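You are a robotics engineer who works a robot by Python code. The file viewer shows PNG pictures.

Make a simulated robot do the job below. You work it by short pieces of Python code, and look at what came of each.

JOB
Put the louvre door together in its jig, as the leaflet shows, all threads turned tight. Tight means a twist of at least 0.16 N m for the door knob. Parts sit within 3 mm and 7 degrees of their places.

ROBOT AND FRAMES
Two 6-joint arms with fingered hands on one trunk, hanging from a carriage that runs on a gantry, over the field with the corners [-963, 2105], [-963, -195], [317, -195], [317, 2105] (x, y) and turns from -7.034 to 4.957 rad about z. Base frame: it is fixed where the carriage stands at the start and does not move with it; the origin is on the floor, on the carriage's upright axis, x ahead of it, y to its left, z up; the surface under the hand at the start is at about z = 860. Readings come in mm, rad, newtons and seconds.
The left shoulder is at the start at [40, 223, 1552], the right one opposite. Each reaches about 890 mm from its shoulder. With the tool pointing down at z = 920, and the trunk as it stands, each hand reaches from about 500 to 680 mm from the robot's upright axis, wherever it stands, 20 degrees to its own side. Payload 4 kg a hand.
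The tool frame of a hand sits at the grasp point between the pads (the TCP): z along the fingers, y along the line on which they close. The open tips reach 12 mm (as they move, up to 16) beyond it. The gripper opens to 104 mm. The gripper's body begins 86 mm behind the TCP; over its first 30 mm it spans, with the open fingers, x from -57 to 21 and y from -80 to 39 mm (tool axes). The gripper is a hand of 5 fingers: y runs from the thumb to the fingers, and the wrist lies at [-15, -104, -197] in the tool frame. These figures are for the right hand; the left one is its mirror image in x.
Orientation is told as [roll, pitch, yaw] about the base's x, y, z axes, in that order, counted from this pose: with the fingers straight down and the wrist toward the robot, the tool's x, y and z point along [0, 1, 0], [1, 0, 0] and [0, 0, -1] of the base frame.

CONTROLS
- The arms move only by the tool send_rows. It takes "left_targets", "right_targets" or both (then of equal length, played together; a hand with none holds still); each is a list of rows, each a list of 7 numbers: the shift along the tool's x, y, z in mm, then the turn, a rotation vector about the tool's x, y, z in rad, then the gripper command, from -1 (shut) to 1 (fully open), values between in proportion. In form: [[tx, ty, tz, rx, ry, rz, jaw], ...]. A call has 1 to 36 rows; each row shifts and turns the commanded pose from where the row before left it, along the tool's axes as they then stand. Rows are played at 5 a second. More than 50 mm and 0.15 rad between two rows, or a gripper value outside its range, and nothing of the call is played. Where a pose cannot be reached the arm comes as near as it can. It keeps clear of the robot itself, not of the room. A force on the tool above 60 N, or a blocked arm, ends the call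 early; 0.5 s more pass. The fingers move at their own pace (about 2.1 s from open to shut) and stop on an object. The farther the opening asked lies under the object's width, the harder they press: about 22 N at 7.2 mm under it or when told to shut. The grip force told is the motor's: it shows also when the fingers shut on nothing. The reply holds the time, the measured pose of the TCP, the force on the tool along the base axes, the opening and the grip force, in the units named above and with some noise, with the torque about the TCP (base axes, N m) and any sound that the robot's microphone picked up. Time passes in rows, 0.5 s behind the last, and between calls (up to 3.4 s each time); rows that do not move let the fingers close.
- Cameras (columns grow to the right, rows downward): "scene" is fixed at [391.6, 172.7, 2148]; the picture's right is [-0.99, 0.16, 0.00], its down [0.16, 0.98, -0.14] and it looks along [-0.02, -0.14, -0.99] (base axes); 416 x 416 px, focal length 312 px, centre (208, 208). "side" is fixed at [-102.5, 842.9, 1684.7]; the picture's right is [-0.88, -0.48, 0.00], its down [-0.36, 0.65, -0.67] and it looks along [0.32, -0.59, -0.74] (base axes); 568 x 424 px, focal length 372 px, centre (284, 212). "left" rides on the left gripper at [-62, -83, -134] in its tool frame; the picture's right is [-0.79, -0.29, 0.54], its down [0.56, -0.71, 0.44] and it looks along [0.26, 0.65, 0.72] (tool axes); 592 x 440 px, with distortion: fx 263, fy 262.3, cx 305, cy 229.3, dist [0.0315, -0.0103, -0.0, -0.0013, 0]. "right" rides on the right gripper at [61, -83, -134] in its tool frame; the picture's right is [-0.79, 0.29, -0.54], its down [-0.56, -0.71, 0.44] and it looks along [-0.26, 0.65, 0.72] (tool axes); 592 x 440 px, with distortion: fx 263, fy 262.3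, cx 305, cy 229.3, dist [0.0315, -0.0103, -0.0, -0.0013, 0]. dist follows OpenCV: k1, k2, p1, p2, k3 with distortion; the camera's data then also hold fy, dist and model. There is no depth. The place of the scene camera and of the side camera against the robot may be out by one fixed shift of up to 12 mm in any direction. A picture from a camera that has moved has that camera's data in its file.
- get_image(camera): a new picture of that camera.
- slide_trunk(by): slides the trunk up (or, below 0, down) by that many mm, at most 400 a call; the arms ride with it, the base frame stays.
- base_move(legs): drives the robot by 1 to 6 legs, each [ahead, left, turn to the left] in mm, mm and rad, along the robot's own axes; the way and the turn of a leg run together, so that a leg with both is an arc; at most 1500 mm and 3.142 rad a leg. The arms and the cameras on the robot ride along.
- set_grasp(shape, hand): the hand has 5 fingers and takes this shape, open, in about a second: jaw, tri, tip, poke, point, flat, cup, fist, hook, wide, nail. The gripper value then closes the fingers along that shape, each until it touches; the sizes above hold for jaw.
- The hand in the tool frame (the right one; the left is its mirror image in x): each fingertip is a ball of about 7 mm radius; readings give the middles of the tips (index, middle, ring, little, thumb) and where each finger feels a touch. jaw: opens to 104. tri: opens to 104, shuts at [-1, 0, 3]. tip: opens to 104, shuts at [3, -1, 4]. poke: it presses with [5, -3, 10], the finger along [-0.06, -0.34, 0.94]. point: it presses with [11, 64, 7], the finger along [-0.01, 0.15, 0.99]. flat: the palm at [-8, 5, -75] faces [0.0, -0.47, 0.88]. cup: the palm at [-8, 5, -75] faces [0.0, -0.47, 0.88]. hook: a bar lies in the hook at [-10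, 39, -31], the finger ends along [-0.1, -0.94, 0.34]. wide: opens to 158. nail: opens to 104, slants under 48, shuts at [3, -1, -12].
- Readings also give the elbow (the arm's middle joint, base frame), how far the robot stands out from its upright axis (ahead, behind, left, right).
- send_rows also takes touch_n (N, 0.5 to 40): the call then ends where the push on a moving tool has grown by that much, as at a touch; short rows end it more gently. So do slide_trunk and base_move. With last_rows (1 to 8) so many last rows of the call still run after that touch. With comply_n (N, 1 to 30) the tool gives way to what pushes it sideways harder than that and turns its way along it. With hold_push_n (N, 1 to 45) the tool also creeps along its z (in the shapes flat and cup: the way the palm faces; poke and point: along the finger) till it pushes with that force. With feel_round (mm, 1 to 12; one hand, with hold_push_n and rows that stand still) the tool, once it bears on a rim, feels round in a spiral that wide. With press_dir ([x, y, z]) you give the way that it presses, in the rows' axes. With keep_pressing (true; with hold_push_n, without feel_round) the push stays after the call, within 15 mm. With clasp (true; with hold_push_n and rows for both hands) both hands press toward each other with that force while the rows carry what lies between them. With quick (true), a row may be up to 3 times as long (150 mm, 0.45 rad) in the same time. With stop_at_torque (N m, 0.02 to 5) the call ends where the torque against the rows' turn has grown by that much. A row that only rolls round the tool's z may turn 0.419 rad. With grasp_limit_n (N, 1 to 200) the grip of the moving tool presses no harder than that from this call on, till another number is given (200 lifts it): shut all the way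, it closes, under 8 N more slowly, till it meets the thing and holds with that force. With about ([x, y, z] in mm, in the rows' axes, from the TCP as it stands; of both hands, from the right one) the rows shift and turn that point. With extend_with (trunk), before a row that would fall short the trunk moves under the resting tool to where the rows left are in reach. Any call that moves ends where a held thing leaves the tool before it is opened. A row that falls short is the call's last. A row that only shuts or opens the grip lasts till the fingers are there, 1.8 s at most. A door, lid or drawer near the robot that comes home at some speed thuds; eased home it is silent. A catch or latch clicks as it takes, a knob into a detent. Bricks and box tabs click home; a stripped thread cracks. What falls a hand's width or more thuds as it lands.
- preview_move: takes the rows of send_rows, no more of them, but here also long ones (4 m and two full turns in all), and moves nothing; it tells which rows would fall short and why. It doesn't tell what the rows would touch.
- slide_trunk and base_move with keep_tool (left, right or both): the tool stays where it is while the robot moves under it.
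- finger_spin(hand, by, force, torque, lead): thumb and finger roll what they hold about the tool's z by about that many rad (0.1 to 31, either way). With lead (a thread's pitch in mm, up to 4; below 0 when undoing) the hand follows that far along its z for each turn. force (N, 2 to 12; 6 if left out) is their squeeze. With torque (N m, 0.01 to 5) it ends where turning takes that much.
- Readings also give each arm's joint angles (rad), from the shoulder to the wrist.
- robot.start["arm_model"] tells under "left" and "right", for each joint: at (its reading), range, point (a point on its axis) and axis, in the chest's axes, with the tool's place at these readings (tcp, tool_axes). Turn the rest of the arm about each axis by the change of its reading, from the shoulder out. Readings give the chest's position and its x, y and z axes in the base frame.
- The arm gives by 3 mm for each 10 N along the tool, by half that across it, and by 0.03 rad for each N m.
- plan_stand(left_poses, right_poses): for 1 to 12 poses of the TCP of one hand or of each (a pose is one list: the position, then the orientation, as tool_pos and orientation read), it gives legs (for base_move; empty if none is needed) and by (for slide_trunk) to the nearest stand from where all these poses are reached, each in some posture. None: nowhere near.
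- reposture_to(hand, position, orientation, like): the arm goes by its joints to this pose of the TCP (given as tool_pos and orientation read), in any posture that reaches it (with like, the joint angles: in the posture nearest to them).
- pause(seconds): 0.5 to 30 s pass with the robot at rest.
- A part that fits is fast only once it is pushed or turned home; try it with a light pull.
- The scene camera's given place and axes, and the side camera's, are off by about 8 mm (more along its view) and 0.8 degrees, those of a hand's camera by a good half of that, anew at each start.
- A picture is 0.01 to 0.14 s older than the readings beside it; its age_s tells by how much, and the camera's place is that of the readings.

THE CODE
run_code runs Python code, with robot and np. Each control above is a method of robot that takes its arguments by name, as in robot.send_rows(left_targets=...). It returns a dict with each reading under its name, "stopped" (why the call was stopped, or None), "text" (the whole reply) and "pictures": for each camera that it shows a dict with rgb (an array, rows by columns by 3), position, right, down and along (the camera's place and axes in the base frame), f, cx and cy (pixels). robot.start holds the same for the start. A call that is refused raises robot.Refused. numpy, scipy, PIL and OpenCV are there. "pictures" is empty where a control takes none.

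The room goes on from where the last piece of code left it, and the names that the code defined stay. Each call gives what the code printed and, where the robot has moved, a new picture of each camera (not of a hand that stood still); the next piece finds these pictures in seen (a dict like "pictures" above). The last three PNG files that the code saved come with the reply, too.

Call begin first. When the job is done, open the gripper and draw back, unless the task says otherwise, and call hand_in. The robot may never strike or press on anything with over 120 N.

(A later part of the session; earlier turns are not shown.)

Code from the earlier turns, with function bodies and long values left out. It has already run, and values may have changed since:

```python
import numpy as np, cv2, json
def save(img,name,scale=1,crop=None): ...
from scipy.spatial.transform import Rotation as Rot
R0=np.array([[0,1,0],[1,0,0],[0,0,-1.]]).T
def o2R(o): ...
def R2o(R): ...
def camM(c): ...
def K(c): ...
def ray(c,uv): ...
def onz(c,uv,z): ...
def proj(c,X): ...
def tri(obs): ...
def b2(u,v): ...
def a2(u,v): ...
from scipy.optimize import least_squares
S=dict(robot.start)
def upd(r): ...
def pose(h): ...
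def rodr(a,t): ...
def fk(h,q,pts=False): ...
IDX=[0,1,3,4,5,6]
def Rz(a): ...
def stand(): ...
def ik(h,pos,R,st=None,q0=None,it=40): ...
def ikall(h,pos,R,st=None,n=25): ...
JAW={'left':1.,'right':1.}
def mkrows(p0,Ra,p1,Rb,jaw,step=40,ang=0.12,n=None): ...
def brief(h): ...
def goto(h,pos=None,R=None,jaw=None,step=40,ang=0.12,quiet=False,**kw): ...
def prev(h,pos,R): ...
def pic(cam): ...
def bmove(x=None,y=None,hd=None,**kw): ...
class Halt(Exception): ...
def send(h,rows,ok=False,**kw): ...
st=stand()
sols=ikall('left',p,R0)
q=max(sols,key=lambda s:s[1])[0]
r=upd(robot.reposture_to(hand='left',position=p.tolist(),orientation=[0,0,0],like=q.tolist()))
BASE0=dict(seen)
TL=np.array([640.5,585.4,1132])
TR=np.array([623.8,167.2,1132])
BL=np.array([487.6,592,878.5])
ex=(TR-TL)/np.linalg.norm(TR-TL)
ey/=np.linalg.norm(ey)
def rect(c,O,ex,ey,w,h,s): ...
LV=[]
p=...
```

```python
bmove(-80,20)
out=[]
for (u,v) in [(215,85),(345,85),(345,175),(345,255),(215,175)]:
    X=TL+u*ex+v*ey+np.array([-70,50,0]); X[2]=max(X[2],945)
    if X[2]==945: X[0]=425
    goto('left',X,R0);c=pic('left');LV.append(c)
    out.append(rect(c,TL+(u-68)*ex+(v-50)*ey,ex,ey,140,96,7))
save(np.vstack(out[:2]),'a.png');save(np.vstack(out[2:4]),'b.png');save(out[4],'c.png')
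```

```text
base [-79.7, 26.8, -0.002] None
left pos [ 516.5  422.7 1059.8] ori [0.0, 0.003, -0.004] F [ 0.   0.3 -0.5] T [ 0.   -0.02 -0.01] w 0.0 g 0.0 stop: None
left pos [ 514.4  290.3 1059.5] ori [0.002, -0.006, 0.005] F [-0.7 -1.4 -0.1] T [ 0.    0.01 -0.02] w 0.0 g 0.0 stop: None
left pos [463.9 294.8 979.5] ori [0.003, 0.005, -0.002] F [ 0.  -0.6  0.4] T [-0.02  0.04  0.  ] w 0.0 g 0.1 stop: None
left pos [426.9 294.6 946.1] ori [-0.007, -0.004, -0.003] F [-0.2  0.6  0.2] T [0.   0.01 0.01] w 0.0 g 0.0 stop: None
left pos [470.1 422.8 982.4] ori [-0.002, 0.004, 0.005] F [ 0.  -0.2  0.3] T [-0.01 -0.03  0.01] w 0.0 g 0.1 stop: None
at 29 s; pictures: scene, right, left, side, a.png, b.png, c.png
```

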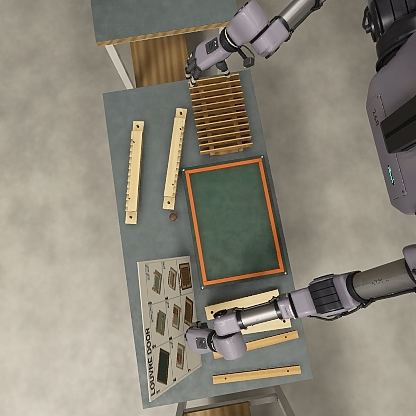

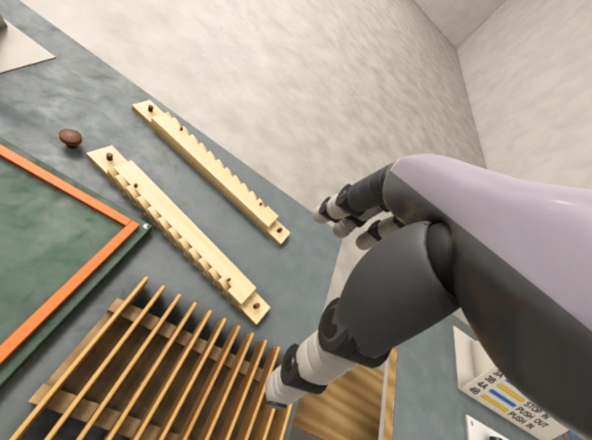

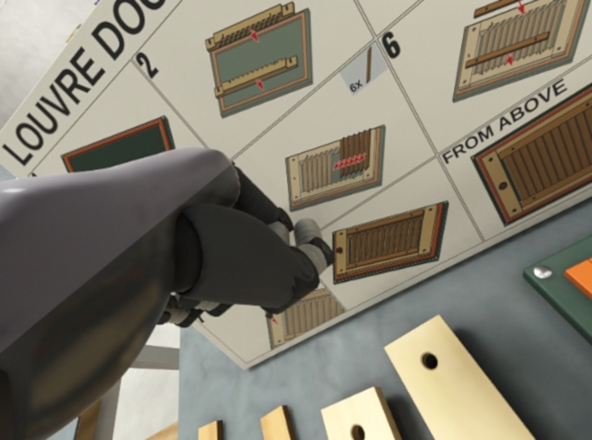

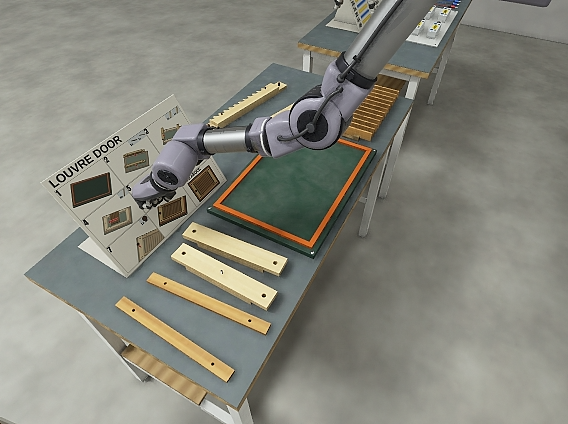

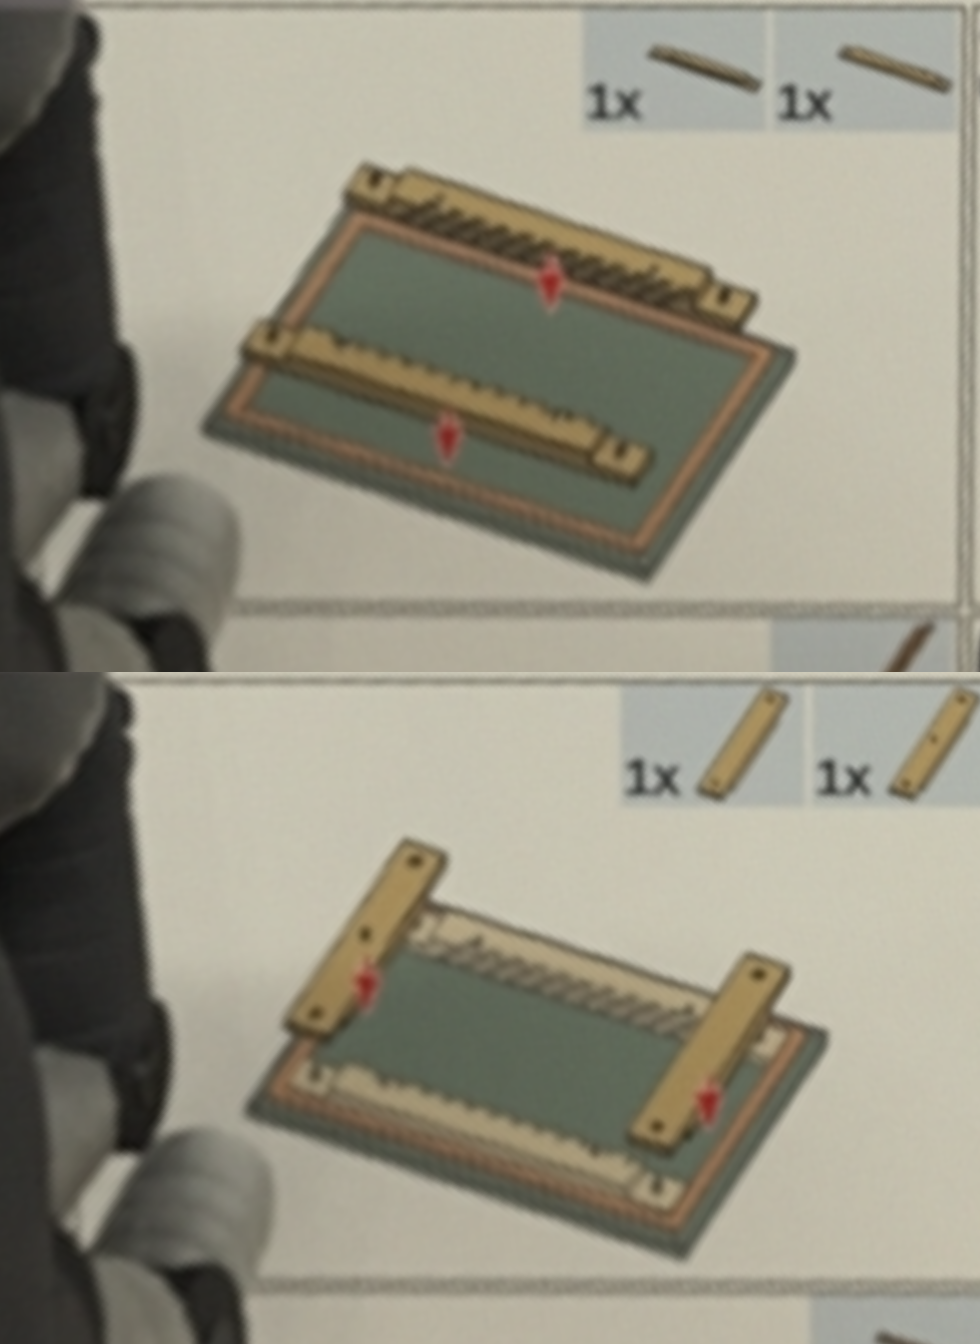

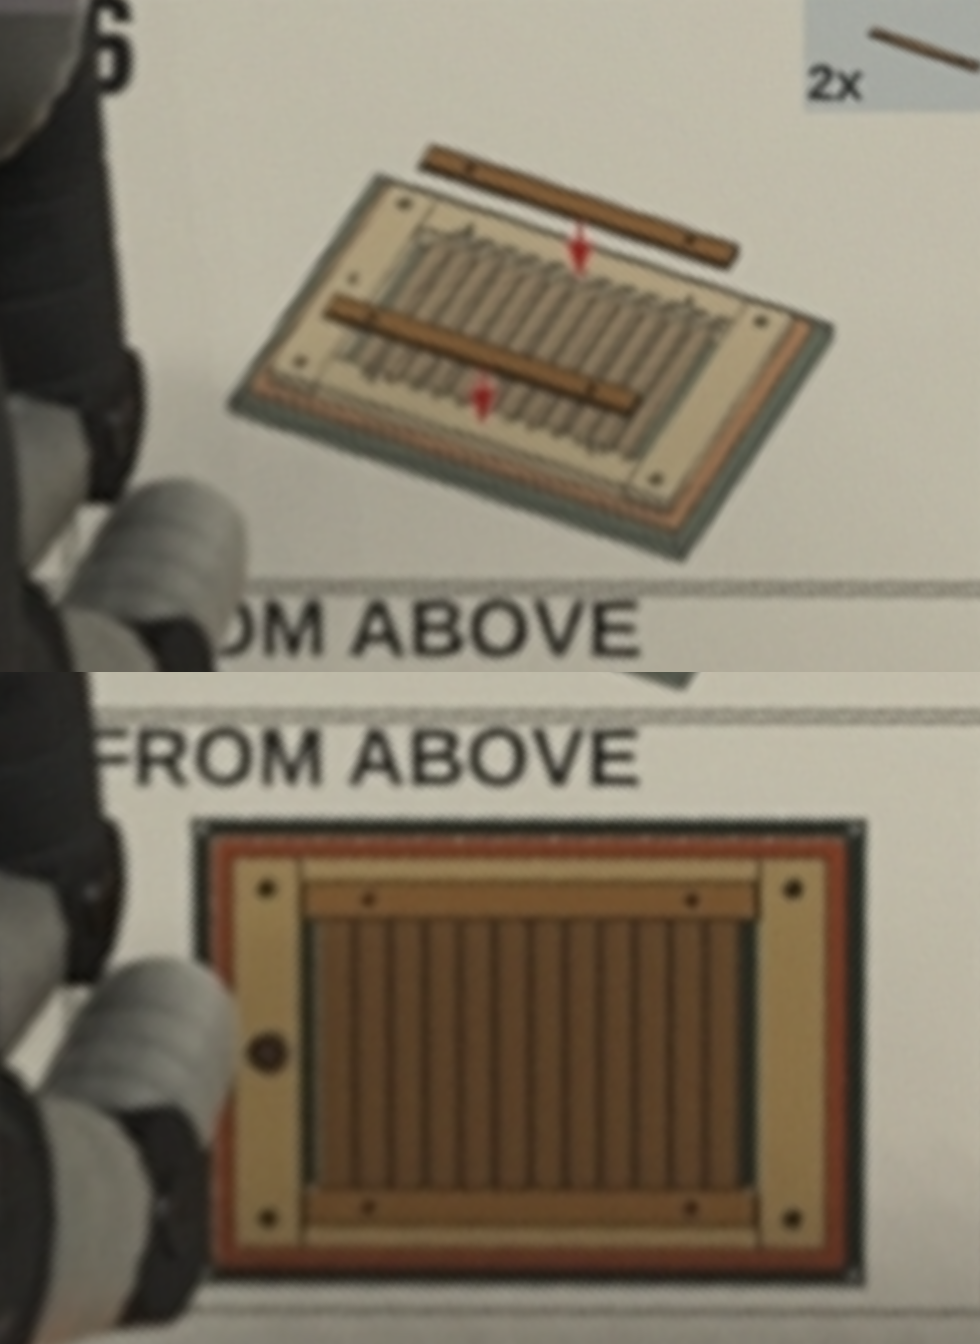

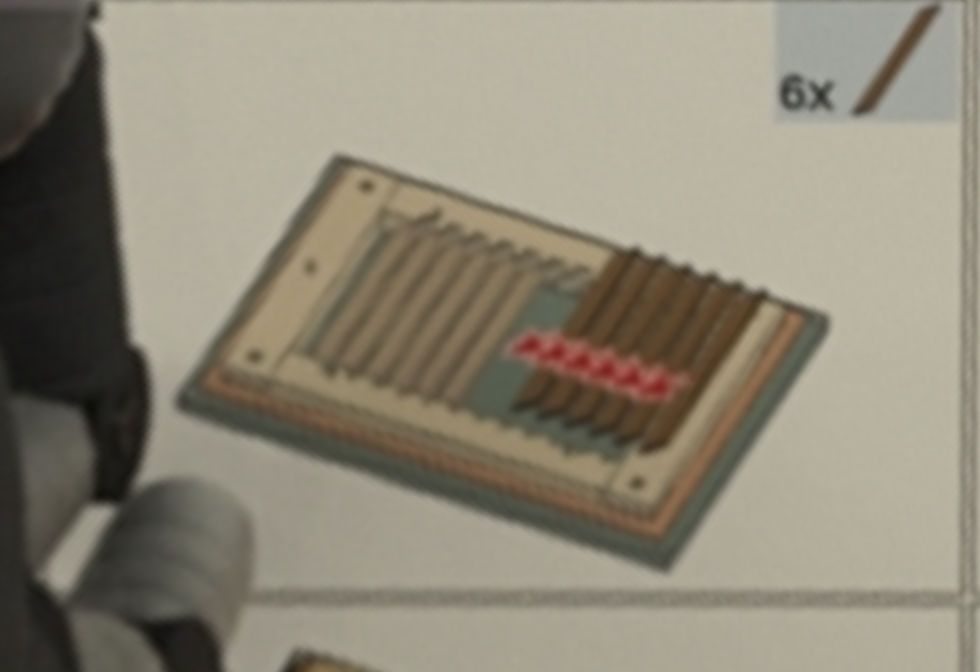

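```python
goto('left',(380,380,1020),R0)
r=prev('left',(330,380,1020),o2R([0,0.5,0]));print(r)
for i in range(3):
    send('left',[[0,0,0,0,0,0,1]]);brief('left')
for d in [1,1,1,-1,-1,-1,5,-5]:
    send('left',[[0,d,0,0,0,0,1]]);brief('left')
```

```text
left pos [ 380.5  381.5 1021.6] ori [0.004, -0.007, -0.003] F [0.1 0.3 0.8] T [-0.02  0.   -0.02] w 0.0 g 0.0 stop: None
every row is in reach
left fingertips at the last pose, as now bent (base frame): [[354.0, 375.0, 1071.0], [352.0, 392.0, 1072.0], [353.0, 408.0, 1078.0], [354.0, 424.0, 1082.0], [356.0, 362.0, 1026.0]]
{'stopped': None, 'text': 'every row is in reach\nleft fingertips at the last pose, as now bent (base frame): [[354.0, 375.0, 1071.0], [352.0, 392.0, 1072.0], [353.0, 408.0, 1078.0], [354.0, 424.0, 1082.0], [356.0, 362.0, 1026.0]]', 'every row is in reach': '', 'left fingertips at the last pose, as now bent (base frame)': [[354.0, 375.0, 1071.0], [352.0, 392.0, 1072.0], [353.0, 408.0, 1078.0], [354.0, 424.0, 1082.0], [356.0, 362.0, 1026.0]], 'pictures': {}}
left pos [ 380.6  381.5 1021.6] ori [0.004, -0.007, -0.003] F [0.4 0.6 0.1] T [-0.01 -0.01  0.  ] w 0.0 g 0.1 stop: None
left pos [ 380.6  381.6 1021.6] ori [0.004, -0.007, -0.003] F [0.3 0.2 0. ] T [ 0.   -0.01 -0.01] w 0.0 g 0.0 stop: None
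left pos [ 380.6  381.6 1021.6] ori [0.004, -0.007, -0.003] F [-0.6  0.5  0. ] T [0.   0.03 0.01] w 0.0 g 0.0 stop: None
left pos [ 380.8  382.  1021.5] ori [0.004, -0.007, -0.003] F [-0.2  0.2  0.1] T [ 0.01 -0.01  0.  ] w 0.0 g 0.2 stop: None
left pos [ 383.5  382.2 1020.5] ori [0.004, -0.007, -0.003] F [ 0.3 -0.1 -0.6] T [-0.01  0.05  0.  ] w 0.0 g 0.2 stop: None
left pos [ 383.   381.3 1020.5] ori [0.002, -0.007, -0.004] F [1.  0.8 0.5] T [-0.02  0.   -0.03] w 0.0 g 0.1 stop: None
left pos [ 382.5  382.4 1020.5] ori [0.002, -0.007, -0.004] F [-0.4 -0.5  0.7] T [-0.01 -0.01  0.  ] w 0.0 g 0.1 stop: None
left pos [ 382.8  381.4 1021.2] ori [0.003, -0.006, -0.005] F [-0.1 -0.1  0.3] T [ 0.01 -0.02  0.01] w 0.0 g 0.0 stop: None
left pos [ 380.7  381.5 1021.9] ori [0.003, -0.006, -0.005] F [ 0.5 -0.2  0.2] T [ 0.   -0.04  0.01] w 0.0 g 0.2 stop: None
left pos [ 386.   382.  1021.1] ori [0.005, -0.006, -0.005] F [ 1.1  0.  -0.3] T [ 0.01 -0.03 -0.01] w 0.0 g 0.1 stop: None
left pos [ 380.8  383.  1020.1] ori [0.004, -0.006, -0.005] F [-0.1 -0.2 -0.1] T [-0.01  0.01  0.  ] w 0.0 g 0.1 stop: None
at 36 s; pictures: scene, left, side
```

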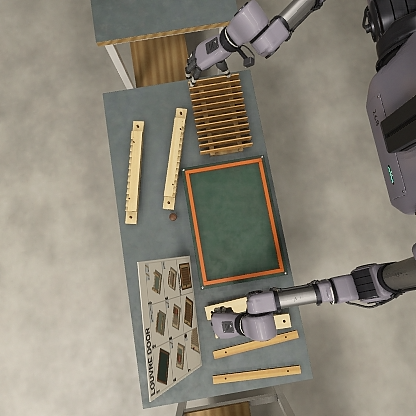

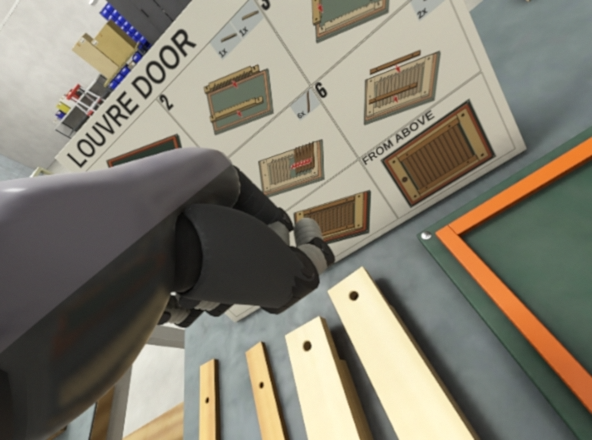

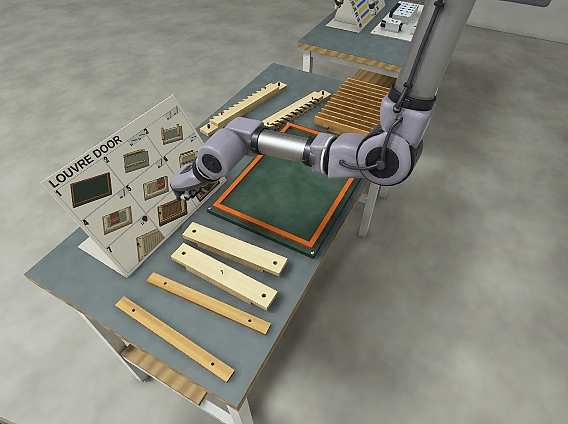

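```python
CMD={h:pose(h) for h in ['left','right']}
def sync(h): CMD[h]=pose(h)
def integ(p,R,rows):
    p=p.copy();R=R.copy()
    for w in rows:
        p=p+R@np.array(w[:3]);R=R@Rot.from_rotvec(w[3:6]).as_matrix()
    return p,R
def report(r):
    for l in r['text'].split('\n'):
        key=l.split(':')[0]
        if not any(key.endswith(w) for w in ['time','tool_pos','orientation','wrist_force','ft_torque','width','grasp_force','shape','fingertips','joint angles','elbow','(down, up)','heading','stands out','chest position','chest axes']): print('  >>',l)
def send(h,rows,ok=False,**kw):
    r=upd(robot.send_rows(**{h+'_targets':rows},**kw)); JAW[h]=rows[-1][6]
    report(r)
    if r['stopped'] or 'out of reach' in r['text'] or any(k in kw for k in ['hold_push_n','comply_n','about']): sync(h)
    else: CMD[h]=integ(*CMD[h],rows)
    if 'out of reach' in r['text']: brief(h); raise Halt('short')
    if r['stopped'] and not ok and not any(k in kw for k in ['touch_n','stop_at_torque','feel_round']):
        brief(h); raise Halt(r['stopped'])
    return r
def goto(h,pos=None,R=None,jaw=None,step=40,ang=0.12,quiet=False,**kw):
    p0,Ra=CMD[h]
    if pos is None: pos=p0
    if R is None: R=Ra
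    if jaw is None: jaw=JAW[h]
    rows=mkrows(p0,Ra,pos,R,jaw,step,ang)
    t=robot.preview_move(**{h+'_targets':mkrows(p0,Ra,pos,R,jaw,n=min(36,len(rows)))})['text']
    if not t.startswith('every row'): print(t); raise Halt('preview')
    for i in range(0,len(rows),36):
        r=send(h,rows[i:i+36],**kw)
        if r['stopped']: break
    if not quiet: brief(h)
    return r
def carry(fn):
    old={h:pose(h) for h in CMD}
    r=upd(fn());report(r)
    for h in CMD:
        p,R=pose(h);po,Ro=old[h];D=R@Ro.T
        CMD[h]=(p+D@(CMD[h][0]-po),D@CMD[h][1])
    if r['stopped']: raise Halt(r['stopped'])
    return r
def bmove(x=None,y=None,hd=None,**kw):
    cx,cy,ch,_=stand()
    x=cx if x is None else x;y=cy if y is None else y;hd=ch if hd is None else hd
    d=Rz(ch).T@np.array([x-cx,y-cy,0]);legs=[]
    if np.linalg.norm(d)>1: legs.append([float(d[0]),float(d[1]),0.])
    if abs(hd-ch)>0.008: legs.append([0.,0.,float(hd-ch)])
    if not legs: return
    r=carry(lambda:robot.base_move(legs=legs,**kw));print('base',S['robot x, y, heading']);return r
def trunk(z,**kw):
    r=carry(lambda:robot.slide_trunk(by=float(z-stand()[3]),**kw));print('chest',S['chest position']);return r
def shape(h,s):
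    r=upd(robot.set_grasp(shape=s,hand=h));JAW[h]=1.;report(r);return r
def ori(yaw=0,pitch=0,roll=0): return o2R([roll,pitch,yaw])
bmove(-200,60);trunk(1560)
CL=[]
for p,y,pt in [((330,480,1000),0,0.5),((330,480,1000),0.7,0.5),((330,400,1000),1.3,0.4),((300,500,1000),-0.6,0.4),((250,450,960),0,0.6),((230,380,960),0.7,0.6),((330,330,1000),0,0.3),((300,300,1000),0.8,0.3)]:
    try:
        goto('left',p,ori(y,pt));CL.append(pic('left'))
    except Halt as e: print('skip',p)
def mosaic(ims,n=2):
    ims=[np.asarray(i['rgb'] if isinstance(i,dict) else i).astype(np.uint8) for i in ims]
    while len(ims)%n: ims.append(ims[0]*0)
    return np.vstack([np.hstack(ims[i:i+n]) for i in range(0,len(ims),n)])
save(mosaic(CL[:4]),'a.png');save(mosaic(CL[4:]),'b.png')
```

```text
base [-200.9, 56.0, 0.002]
chest [-198.1, 58.8, 1558.6]
  >> left joints allow a turn about the tool's z of: [0.349, -1.047]
left pos [ 329.6  477.4 1000.3] ori [0.0, 0.503, 0.0] F [ 1.  -0.4 -0.1] T [ 0.02 -0.02  0.01] w 0.0 g 0.0 stop: None
  >> left joints allow a turn about the tool's z of: [0.873, -0.524]
left pos [328.7 480.3 999.1] ori [0.002, 0.5, 0.7] F [0.3 0.2 0.5] T [ 0.   -0.02 -0.01] w 0.0 g 0.1 stop: None
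  >> left joints allow a turn about the tool's z of: [2.094, -0.698]
left pos [329.7 400.3 997.8] ori [0.002, 0.396, 1.304] F [ 0.4  0.7 -0.3] T [0.01 0.01 0.02] w 0.0 g 0.2 stop: None
  >> left joints allow a turn about the tool's z of: [0.524, -2.269]
left pos [299.5 500.5 998.2] ori [0.003, 0.4, -0.605] F [ 0.   0.6 -0.8] T [0.01 0.02 0.  ] w 0.0 g 0.0 stop: None
  >> left joints allow a turn about the tool's z of: [0.698, -1.396]
left pos [250.1 451.4 959.5] ori [0.001, 0.598, 0.003] F [ 0.  -0.3 -0.3] T [ 0.01 -0.01  0.02] w 0.0 g 0.0 stop: None
  >> left joints allow a turn about the tool's z of: [1.571, -1.222]
left pos [228.6 379.5 960. ] ori [0.003, 0.6, 0.705] F [0.3 0.5 0.5] T [ 0.    0.01 -0.01] w 0.0 g 0.0 stop: None
  >> left joints allow a turn about the tool's z of: [1.222, -1.571]
left pos [ 329.9  330.7 1001.2] ori [0.002, 0.304, -0.001] F [0.2 0.6 0.6] T [-0.01  0.02 -0.01] w 0.0 g 0.0 stop: None
  >> left joints allow a turn about the tool's z of: [2.269, -1.222]
left pos [300.  299.2 997.9] ori [0.001, 0.3, 0.802] F [ 0.6 -0.7 -0.3] T [-0.02  0.03 -0.05] w 0.0 g 0.1 stop: None
at 54 s; pictures: scene, right, left, side, a.png, b.png
```

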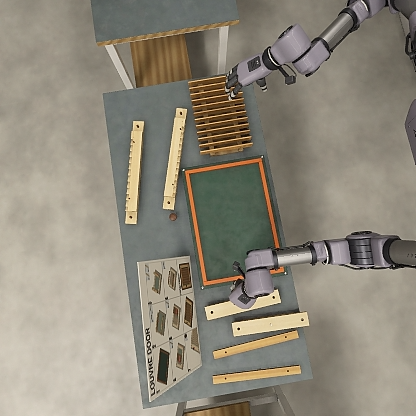

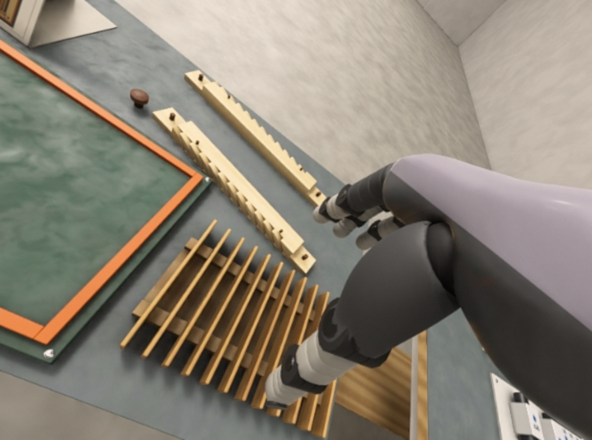

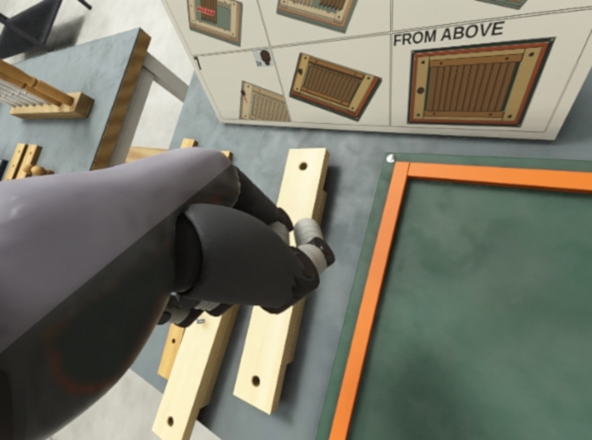

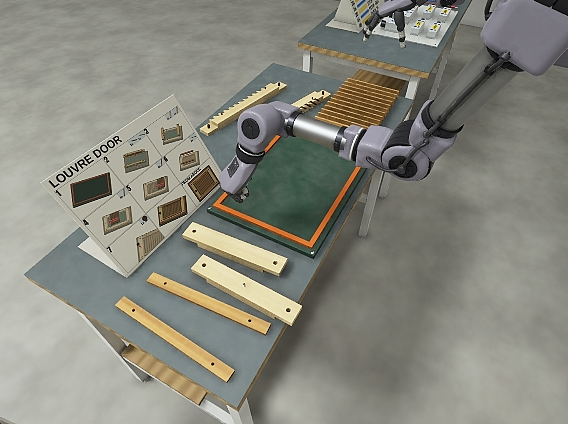

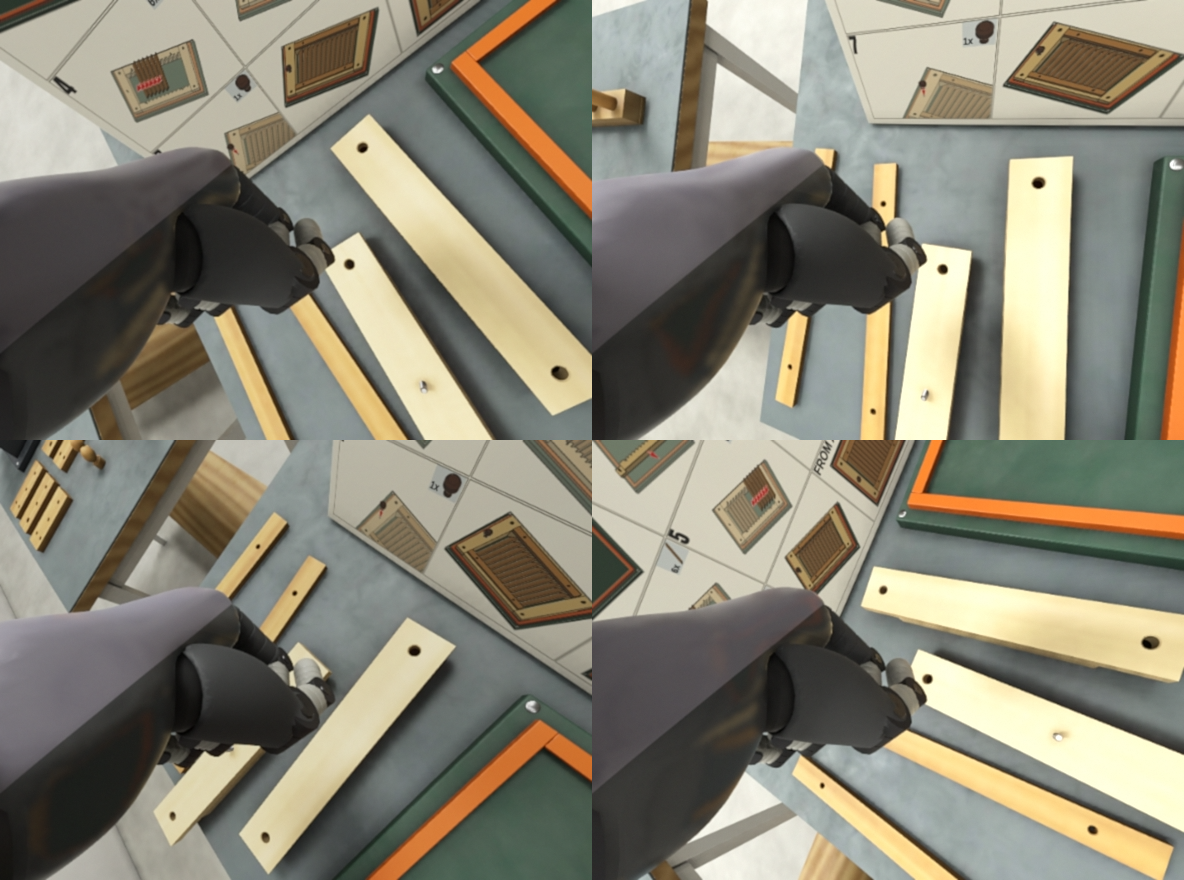

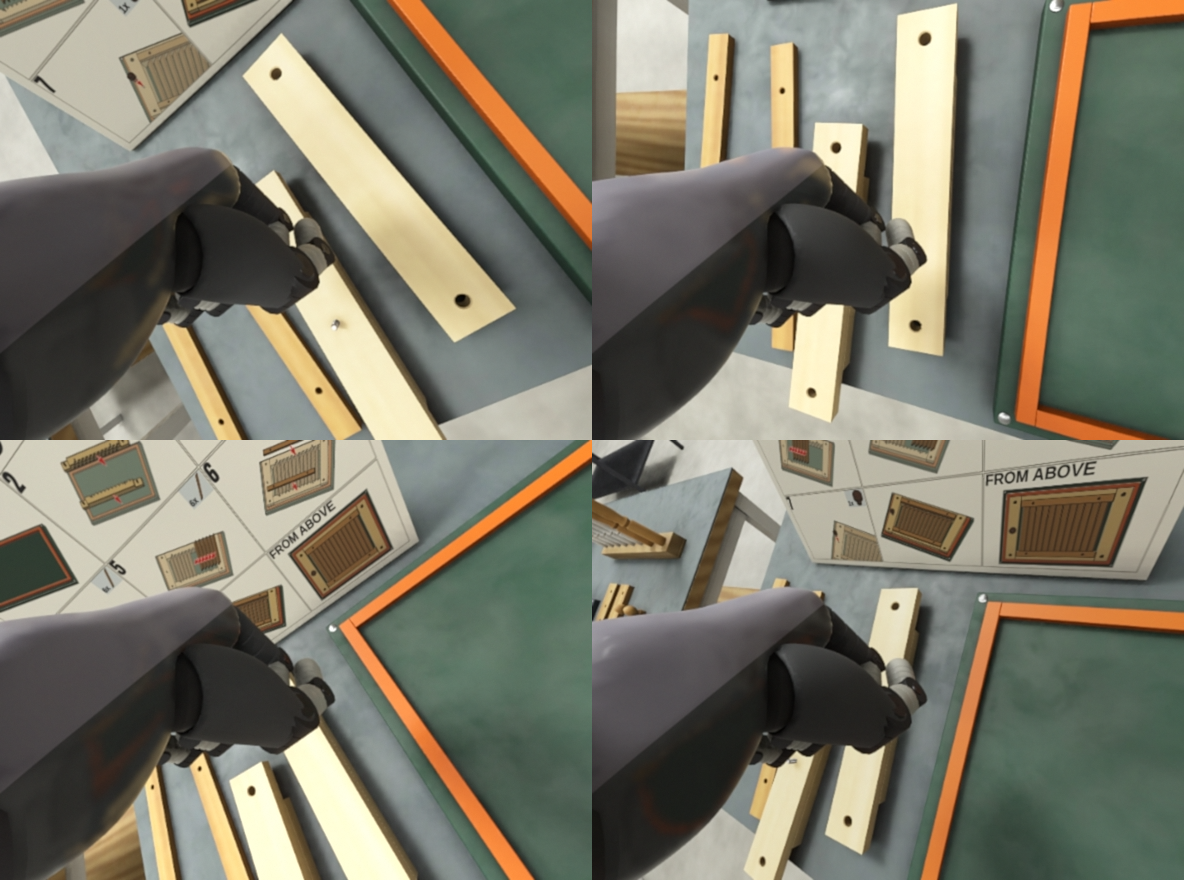

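```python
def report(r):
    for l in r['text'].split('\n'):
        key=l.split(':')[0]
        if not any(key.endswith(w) for w in ['time','tool_pos','orientation','wrist_force','ft_torque','width','grasp_force','shape','fingertips','joint angles','elbow','(down, up)','heading','stands out','chest position','chest axes',"tool's z of"]): print('  >>',l)
save(np.hstack([BASE0['scene']['rgb'][50:416,90:330],seen['scene']['rgb'][50:416,90:330]]),'a.png',2.5)
def hmask(side,fist=True):
    m=np.full((440,592),255,np.uint8)
    if side=='left':
        poly=[(0,172),(190,138),(240,148),(320,212),(345,255),(320,305),(230,335),(160,345),(90,420),(50,440),(0,440)] if fist else [(0,172),(190,138),(240,148),(315,205),(300,270),(372,385),(360,418),(310,410),(230,370),(170,315),(90,420),(50,440),(0,440)]
    else:
        poly=[(0,172),(190,138),(240,148),(320,212),(345,255),(320,305),(230,335),(160,345),(90,420),(50,440),(0,440)] if fist else [(0,172),(190,138),(240,148),(315,205),(300,270),(372,385),(360,418),(310,410),(230,370),(170,315),(90,420),(50,440),(0,440)]
        poly=[(618-x,y) for x,y in poly]
    cv2.fillPoly(m,[np.array(poly,np.int32)],0);m[:3]=0;m[-3:]=0;m[:,:3]=0;m[:,-3:]=0
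    return m
def rays(c,uv):
    d=c.get('dist',None)
    p=cv2.undistortPoints(np.array(uv,float).reshape(-1,1,2),K(c),None if d is None else np.array(d,float)).reshape(-1,2)
    return np.c_[p,np.ones(len(p))]
def pairmatch(views,mask,O,ex,ey,w,h,s=1.5,half=14,srch=16,thr=0.9,nf=60):
    G=[];Ms=[]
    for c in views:
        g=cv2.cvtColor(rect(c,O,ex,ey,w,h,s),cv2.COLOR_RGB2GRAY).astype(np.float32)
        cm=dict(c);cm['rgb']=mask
        m=cv2.erode((rect(cm,O,ex,ey,w,h,s)>250).astype(np.uint8),np.ones((2*half+5,2*half+5),np.uint8),borderValue=0)
        G.append(cv2.GaussianBlur(g,(0,0),1.2));Ms.append(m)
    out=[]
    for i in range(len(views)):
        if Ms[i].sum()<100: continue
        f=cv2.goodFeaturesToTrack(G[i],nf,0.02,18,mask=Ms[i],blockSize=11)
        if f is None: continue
        for j in range(i+1,len(views)):
            A=[];B=[]
            for x,y in f.reshape(-1,2).astype(int):
                a=half+srch
                if x<a or y<a or x+a>=G[j].shape[1] or y+a>=G[j].shape[0] or not Ms[j][y,x]: continue
                r=cv2.matchTemplate(G[j][y-a:y+a+1,x-a:x+a+1],G[i][y-half:y+half+1,x-half:x+half+1],cv2.TM_CCOEFF_NORMED)
                _,mx,_,(u,v)=cv2.minMaxLoc(r)
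                if mx<thr or u in(0,2*srch) or v in(0,2*srch): continue
                du=0.5*(r[v,u-1]-r[v,u+1])/(r[v,u-1]-2*mx+r[v,u+1]);dv=0.5*(r[v-1,u]-r[v+1,u])/(r[v-1,u]-2*mx+r[v+1,u])
                A.append(O+x/s*ex+y/s*ey);B.append(O+(x+u-srch+du)/s*ex+(y+v-srch+dv)/s*ey)
            if len(A)>=3: out.append((i,j,rays(views[i],proj(views[i],A)),rays(views[j],proj(views[j],B))))
    return out
def corr(c,x):
    M=camM(c);d=dict(c);d['position']=np.array(c['position'])+M@x[:3];M2=M@Rot.from_rotvec(x[3:6]).as_matrix()
    d['right'],d['down'],d['along']=M2.T;return d
def calib(views,mt,O,ex,ey):
    n0=np.cross(ex,ey);Ms=[camM(c) for c in views];Ps=[np.array(c['position'],float) for c in views];nv=len(views)
    def res(x):
        n=n0+x[6]*ex+x[7]*ey;dd=n@O+x[8];dR=Rot.from_rotvec(x[3:6]).as_matrix();pv=x[9:].reshape(nv,6)
        MM=[rodr(pv[k,3:],np.linalg.norm(pv[k,3:]))@Ms[k]@dR if np.linalg.norm(pv[k,3:])>1e-6 else (np.eye(3)+np.cross(np.eye(3),pv[k,3:]))@Ms[k]@dR for k in range(nv)]
        PP=[Ps[k]+Ms[k]@x[:3]+pv[k,:3] for k in range(nv)]
        def hit(k,r):
            v=r@MM[k].T;return PP[k]+v*((dd-n@PP[k])/(v@n))[:,None]
        e=[((hit(i,a)-hit(j,b))@np.array([ex,ey]).T).ravel()/0.5 for i,j,a,b in mt]
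        return np.concatenate(e+[pv[:,:3].ravel()/0.3,pv[:,3:].ravel()/0.0007,x[:3]/5,x[3:6]/0.01])
    r=least_squares(res,np.zeros(9+6*nv),loss='soft_l1',x_scale=np.r_[[1]*3,[.003]*3,.003,.003,1,np.tile([1,1,1,.003,.003,.003],nv)],max_nfev=30)
    cov=np.linalg.inv(r.jac.T@r.jac)
    print('mount',r.x[:3],np.round(r.x[3:6],4).tolist(),'sd',np.sqrt(np.diag(cov))[:3],'plane',r.x[6:9],'med res',np.median(np.abs(r.fun))*0.5)
    print(np.c_[r.x[9:].reshape(nv,6)[:,:3],r.x[9:].reshape(nv,6)[:,3:]*1000])
    return r.x
VL=LV+CL
mt=pairmatch(VL,hmask('left'),TL+12*ex+10*ey,ex,ey,405,283)
print(len(mt),sum(len(m[2]) for m in mt))
xL=calib(VL,mt,TL,ex,ey)
```

```text
82 1113
mount [1.21 1.6  1.65] [-0.0013, -0.0017, 0.0036] sd [0.53 0.3  0.59] plane [ 0.01 -0.02  2.29] med res 0.060651353920486095
[[-0.3   0.5  -0.72  0.78  0.6  -0.12]
 [ 0.73 -1.11  0.5  -0.7  -1.07 -0.07]
 [-0.12 -1.03  0.09 -0.18 -0.05 -0.56]
 [-0.07 -0.25  0.03 -1.52 -0.35  0.57]
 [ 0.06  0.42 -0.08  0.28  0.17  0.24]
 [-0.45 -0.07 -0.93  0.09  1.02  0.08]
 [ 0.21 -0.01  0.02  0.09 -0.13 -0.1 ]
 [ 1.15  0.35  0.2   0.12 -0.28  0.18]
 [-0.33  1.09 -0.01  0.39  0.33  0.47]
 [ 0.12  0.1  -0.19  0.08 -0.03 -0.01]
 [-0.06  0.01 -0.02  0.45  0.06 -0.93]
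 [-0.01 -0.3  -0.78  0.05  0.48 -0.29]
 [ 0.16 -0.1   0.22 -0.01 -0.5  -0.2 ]
 [ 0.   -0.   -0.    0.   -0.    0.  ]
 [-0.27  0.52  0.28  0.39  0.03  0.26]
 [ 0.07 -0.36  0.2  -1.1  -0.18  0.05]]
at 54 s; pictures: a.png
```

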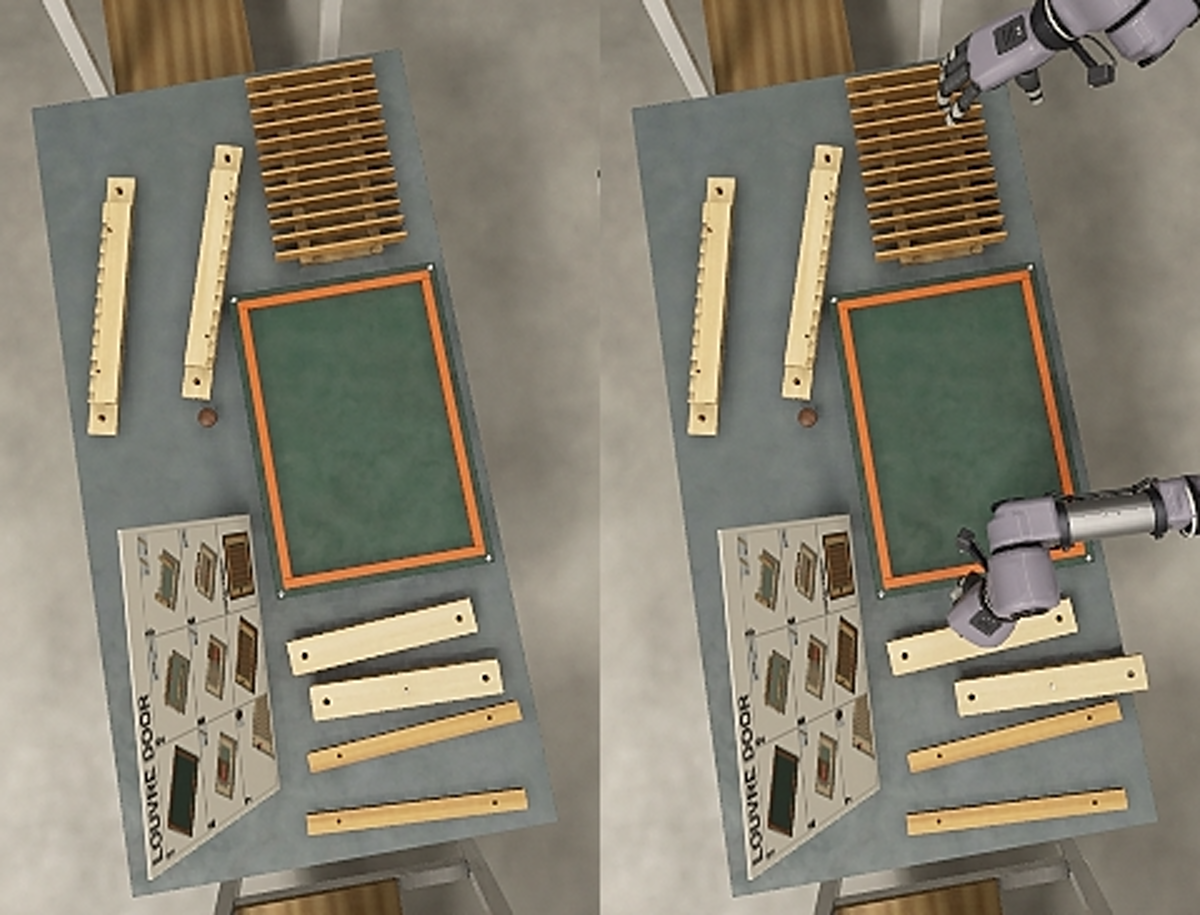

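```python
MOUNT={'left':xL[:6],'right':np.zeros(6)}
def rel(x,y,dz):
    st=stand();return np.array([st[0],st[1],st[3]+dz])+Rz(st[2])@np.array([x,y,0])
goto('left',(280,380,1100),R0)
goto('left',rel(400,400,-350),R0)
print(S['left_joint angles'],S['right_joint angles'])
print(ikall('right',rel(400,-400,-380),R0))
```

```text
left pos [ 278.3  380.7 1099.2] ori [0.001, -0.003, -0.002] F [-0.5  0.6  1.6] T [ 0.01 -0.03 -0.01] w 0.0 g 0.0 stop: None
left hand would fall short: row 4 (row 4: the arm can't take that pose from this posture; short by 5.0 mm and 0.0 rad; another posture of the arm reaches the last pose; with extend_with the robot looks for a place from which the rows are in reach)
left fingertips at the last pose, as now bent (base frame): [[193.0, 449.0, 1265.0], [191.0, 466.0, 1265.0], [188.0, 482.0, 1271.0], [187.0, 498.0, 1275.0], [216.0, 436.0, 1227.0]]
Traceback (most recent call last):
  File "code12", line 6, in <module>
    goto('left',rel(400,400,-350),R0)
    ~~~~^^^^^^^^^^^^^^^^^^^^^^^^^^^^^
  File "code10", line 29, in goto
    if not t.startswith('every row'): print(t); raise Halt('preview')
                                                ^^^^^^^^^^^^^^^^^^^^^
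Halt: preview
at 56 s; pictures: scene, left, side
```

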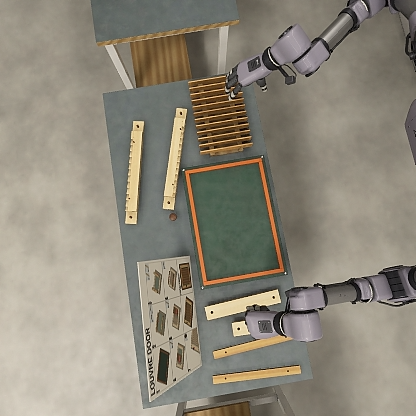

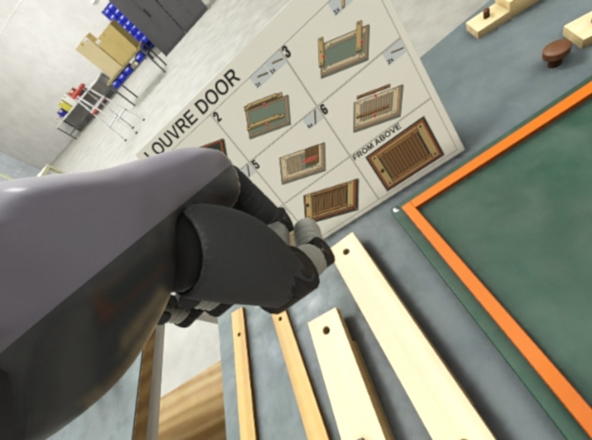

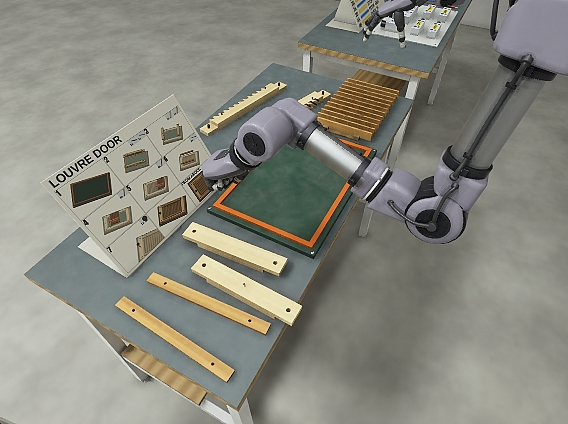

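```python
print(S['left_joint angles'],S['right_joint angles'])
def cond(h,q):
    pp,RR,PP,AX=fk(h,q,True)
    J=np.array([np.r_[np.cross(AX[i],pp-PP[i])/300,AX[i]] for i in IDX]).T
    return np.linalg.svd(J)[1][-1]*np.sign(np.linalg.det(J))
for p,o in [((400,400,-350),ori()),((450,400,-350),ori(0,-0.4)),((450,400,-330),ori(0.2,-0.7)),((450,350,-450),ori()),((450,350,-600),ori()),((450,350,-700),ori())]:
    print(p,[(q,round(m,2),round(cond('left',q),2)) for q,m in ikall('left',rel(*p),o)])
print(cond('right',S['right_joint angles']),cond('left',S['left_joint angles']))
```

```text
[-0.009, 0.195, 0.0, 1.922, 0.162, -1.258, 0.066] [-0.538, 1.026, 0.0, 2.328, 0.394, -1.004, 0.771]
(400, 400, -350) [(array([-0.49,  1.71,  0.  ,  2.04, -2.28,  0.58, -2.18]), np.float64(0.47), np.float64(-0.03))]
(450, 400, -350) [(array([-0.46,  0.87,  0.  ,  2.17,  0.08, -0.64,  0.8 ]), np.float64(0.34), np.float64(0.14)), (array([-0.95,  2.21,  0.  ,  2.24,  2.73,  0.97, -0.64]), np.float64(0.14), np.float64(0.14)), (array([-0.98,  1.75,  0.  ,  2.  , -0.77, -0.67,  2.42]), np.float64(0.17), np.float64(-0.14))]
(450, 400, -330) [(array([-0.49,  0.64,  0.  ,  2.07, -0.68, -0.51,  1.31]), np.float64(0.44), np.float64(0.11)), (array([-0.51,  1.22,  0.  ,  2.3 ,  2.71,  0.87, -1.54]), np.float64(0.16), np.float64(-0.19))]
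(450, 350, -450) [(array([-0.1 ,  0.34,  0.  ,  2.01,  0.26, -1.24,  0.15]), np.float64(0.5), np.float64(0.36)), (array([-0.09,  0.76,  0.  ,  1.82, -2.5 ,  1.03, -2.94]), np.float64(0.06), np.float64(-0.36))]
(450, 350, -600) [(array([-0.07,  0.49,  0.  ,  1.37, -2.54,  0.68,  2.99]), np.float64(0.02), np.float64(-0.26)), (array([-0.08,  0.21,  0.  ,  1.54,  0.22, -0.81, -0.01]), np.float64(0.61), np.float64(0.4))]
(450, 350, -700) [(array([ 0.07,  0.33,  0.  ,  0.82, -2.21,  0.35,  2.43]), np.float64(0.57), np.float64(-0.11)), (array([ 0.05,  0.16,  0.  ,  1.07,  0.28, -0.49, -0.16]), np.float64(0.56), np.float64(0.25))]
-0.07890079890229783 0.40298162312677044
at 56 s; pictures: none, as the robot has not moved
```

```python
trunk(1615)
goto('left',rel(450,360,-420),R0)
def repost(h,p,R,sg=None):
    sols=ikall(h,p,R)
    sols=[s for s in sols if abs(s[0][4])<1.6 and s[0][5]<0] or sols
    q=max(sols,key=lambda s:min(s[1],0.4)+abs(cond(h,s[0])))[0];print(q,cond(h,q))
    r=upd(robot.reposture_to(hand=h,position=[float(x) for x in p],orientation=R2o(R).tolist(),like=q.tolist()));report(r);CMD[h]=(np.array(p,float),R);brief(h)
repost('right',rel(450,-360,-440),R0)
shape('right','fist')
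bmove(-220,620);trunk(1580)
CR=[]
for p,y,pt in [((330,280,1030),0,0.0),((350,250,1000),0,0.3),((330,250,1000),-0.7,0.3),((350,330,1000),-1.2,0.2),((330,200,1000),0.5,0.2),((380,200,1000),-0.3,0.0),((360,350,980),-0.5,0.4),((280,320,1000),-0.2,0.5),((280,380,1000),-0.8,0.5)]:
    try:
        goto('right',p,ori(y,pt));robot.pause(seconds=0.5);CR.append(pic('right'))
    except Halt as e: print('skip',p)
save(mosaic(CR,3),'a.png')
mt=pairmatch(CR,hmask('right'),TL+12*ex+10*ey,ex,ey,405,283)
print(len(mt),sum(len(m[2]) for m in mt))
xR=calib(CR,mt,TL,ex,ey)
```

```text
chest [-197.7, 57.4, 1614.2]
left pos [ 246.   419.2 1192.4] ori [0.004, -0.004, -0.007] F [ 0.4 -0.5 -0.5] T [0.   0.   0.02] w 0.0 g 0.0 stop: None
[-0.1   0.39  0.    2.03  0.3  -1.25  0.18] -0.34206367216505495
right pos [ 249.7 -302.3 1173.5] ori [-0.005, -0.001, 0.002] F [0.1 0.1 0.1] T [-0.01 -0.01  0.03] w 103.8 g 0.1 stop: None
base [-214.9, 614.0, 0.011]
chest [-219.7, 616.0, 1580.8]
right pos [ 330.3  280.  1027.8] ori [-0.002, -0.004, 0.005] F [1.2 0.  0. ] T [-0.01  0.   -0.03] w 0.1 g 0.1 stop: None
right pos [350.8 249.7 999.7] ori [-0.001, 0.296, -0.004] F [ 0.1  0.  -0.7] T [ 0.03 -0.01  0.  ] w 0.1 g 0.1 stop: None
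right pos [330.8 250.9 998.5] ori [0.001, 0.292, -0.704] F [ 0.4  0.2 -0.3] T [ 0.   -0.05 -0.01] w 0.1 g 0.0 stop: None
right pos [350.9 330.4 999.5] ori [0.007, 0.193, -1.202] F [-0.8 -0.3 -0.8] T [-0.01  0.    0.  ] w 0.1 g 0.0 stop: None
right pos [330.2 199.9 999.6] ori [-0.01, 0.197, 0.497] F [ 0.4 -0.1  0.2] T [ 0.04 -0.02 -0.01] w 0.1 g 0.0 stop: None
right pos [379.9 197.8 998.8] ori [-0.004, -0.011, -0.303] F [-0.5 -0.3  0.2] T [0.   0.04 0.04] w 0.1 g 0.0 stop: None
right pos [359.4 346.7 977.7] ori [-0.004, 0.397, -0.51] F [-0.8  0.   1.1] T [ 0.04  0.01 -0.03] w 0.1 g 0.1 stop: None
right pos [280.3 319.8 998.5] ori [-0.002, 0.493, -0.205] F [-1.7  0.   0.2] T [-0.01  0.03  0.01] w 0.1 g 0.0 stop: None
right pos [280.5 378.9 997.5] ori [0.005, 0.492, -0.804] F [-0.6  0.6 -0.8] T [-0.01  0.01  0.02] w 0.1 g 0.1 stop: None
36 662
mount [-4.46 -1.46 -0.52] [-0.0068, -0.0052, 0.0085] sd [0.8  0.62 0.97] plane [ 0.01 -0.02  2.01] med res 0.0506689425648722
[[-0.43  0.1  -0.67 -0.1   1.51  0.19]
 [-0.37  0.22  0.27  0.46 -0.06  0.15]
 [-0.12 -1.36  0.11  0.01 -0.07 -2.24]
 [ 0.51  0.16 -0.03  0.24 -0.05  0.26]
 [ 0.82  0.19 -0.03  0.15 -0.4  -0.07]
 [ 0.38  0.18 -0.19 -0.2  -0.04  0.6 ]
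 [ 0.17 -1.12  0.   -0.97 -0.09  0.51]
 [-0.12 -0.08  0.04  0.03  0.07 -0.34]
 [-0.32 -0.07  0.15 -0.05  0.14 -0.5 ]]
at 86 s; pictures: scene, right, left, side, a.png
```

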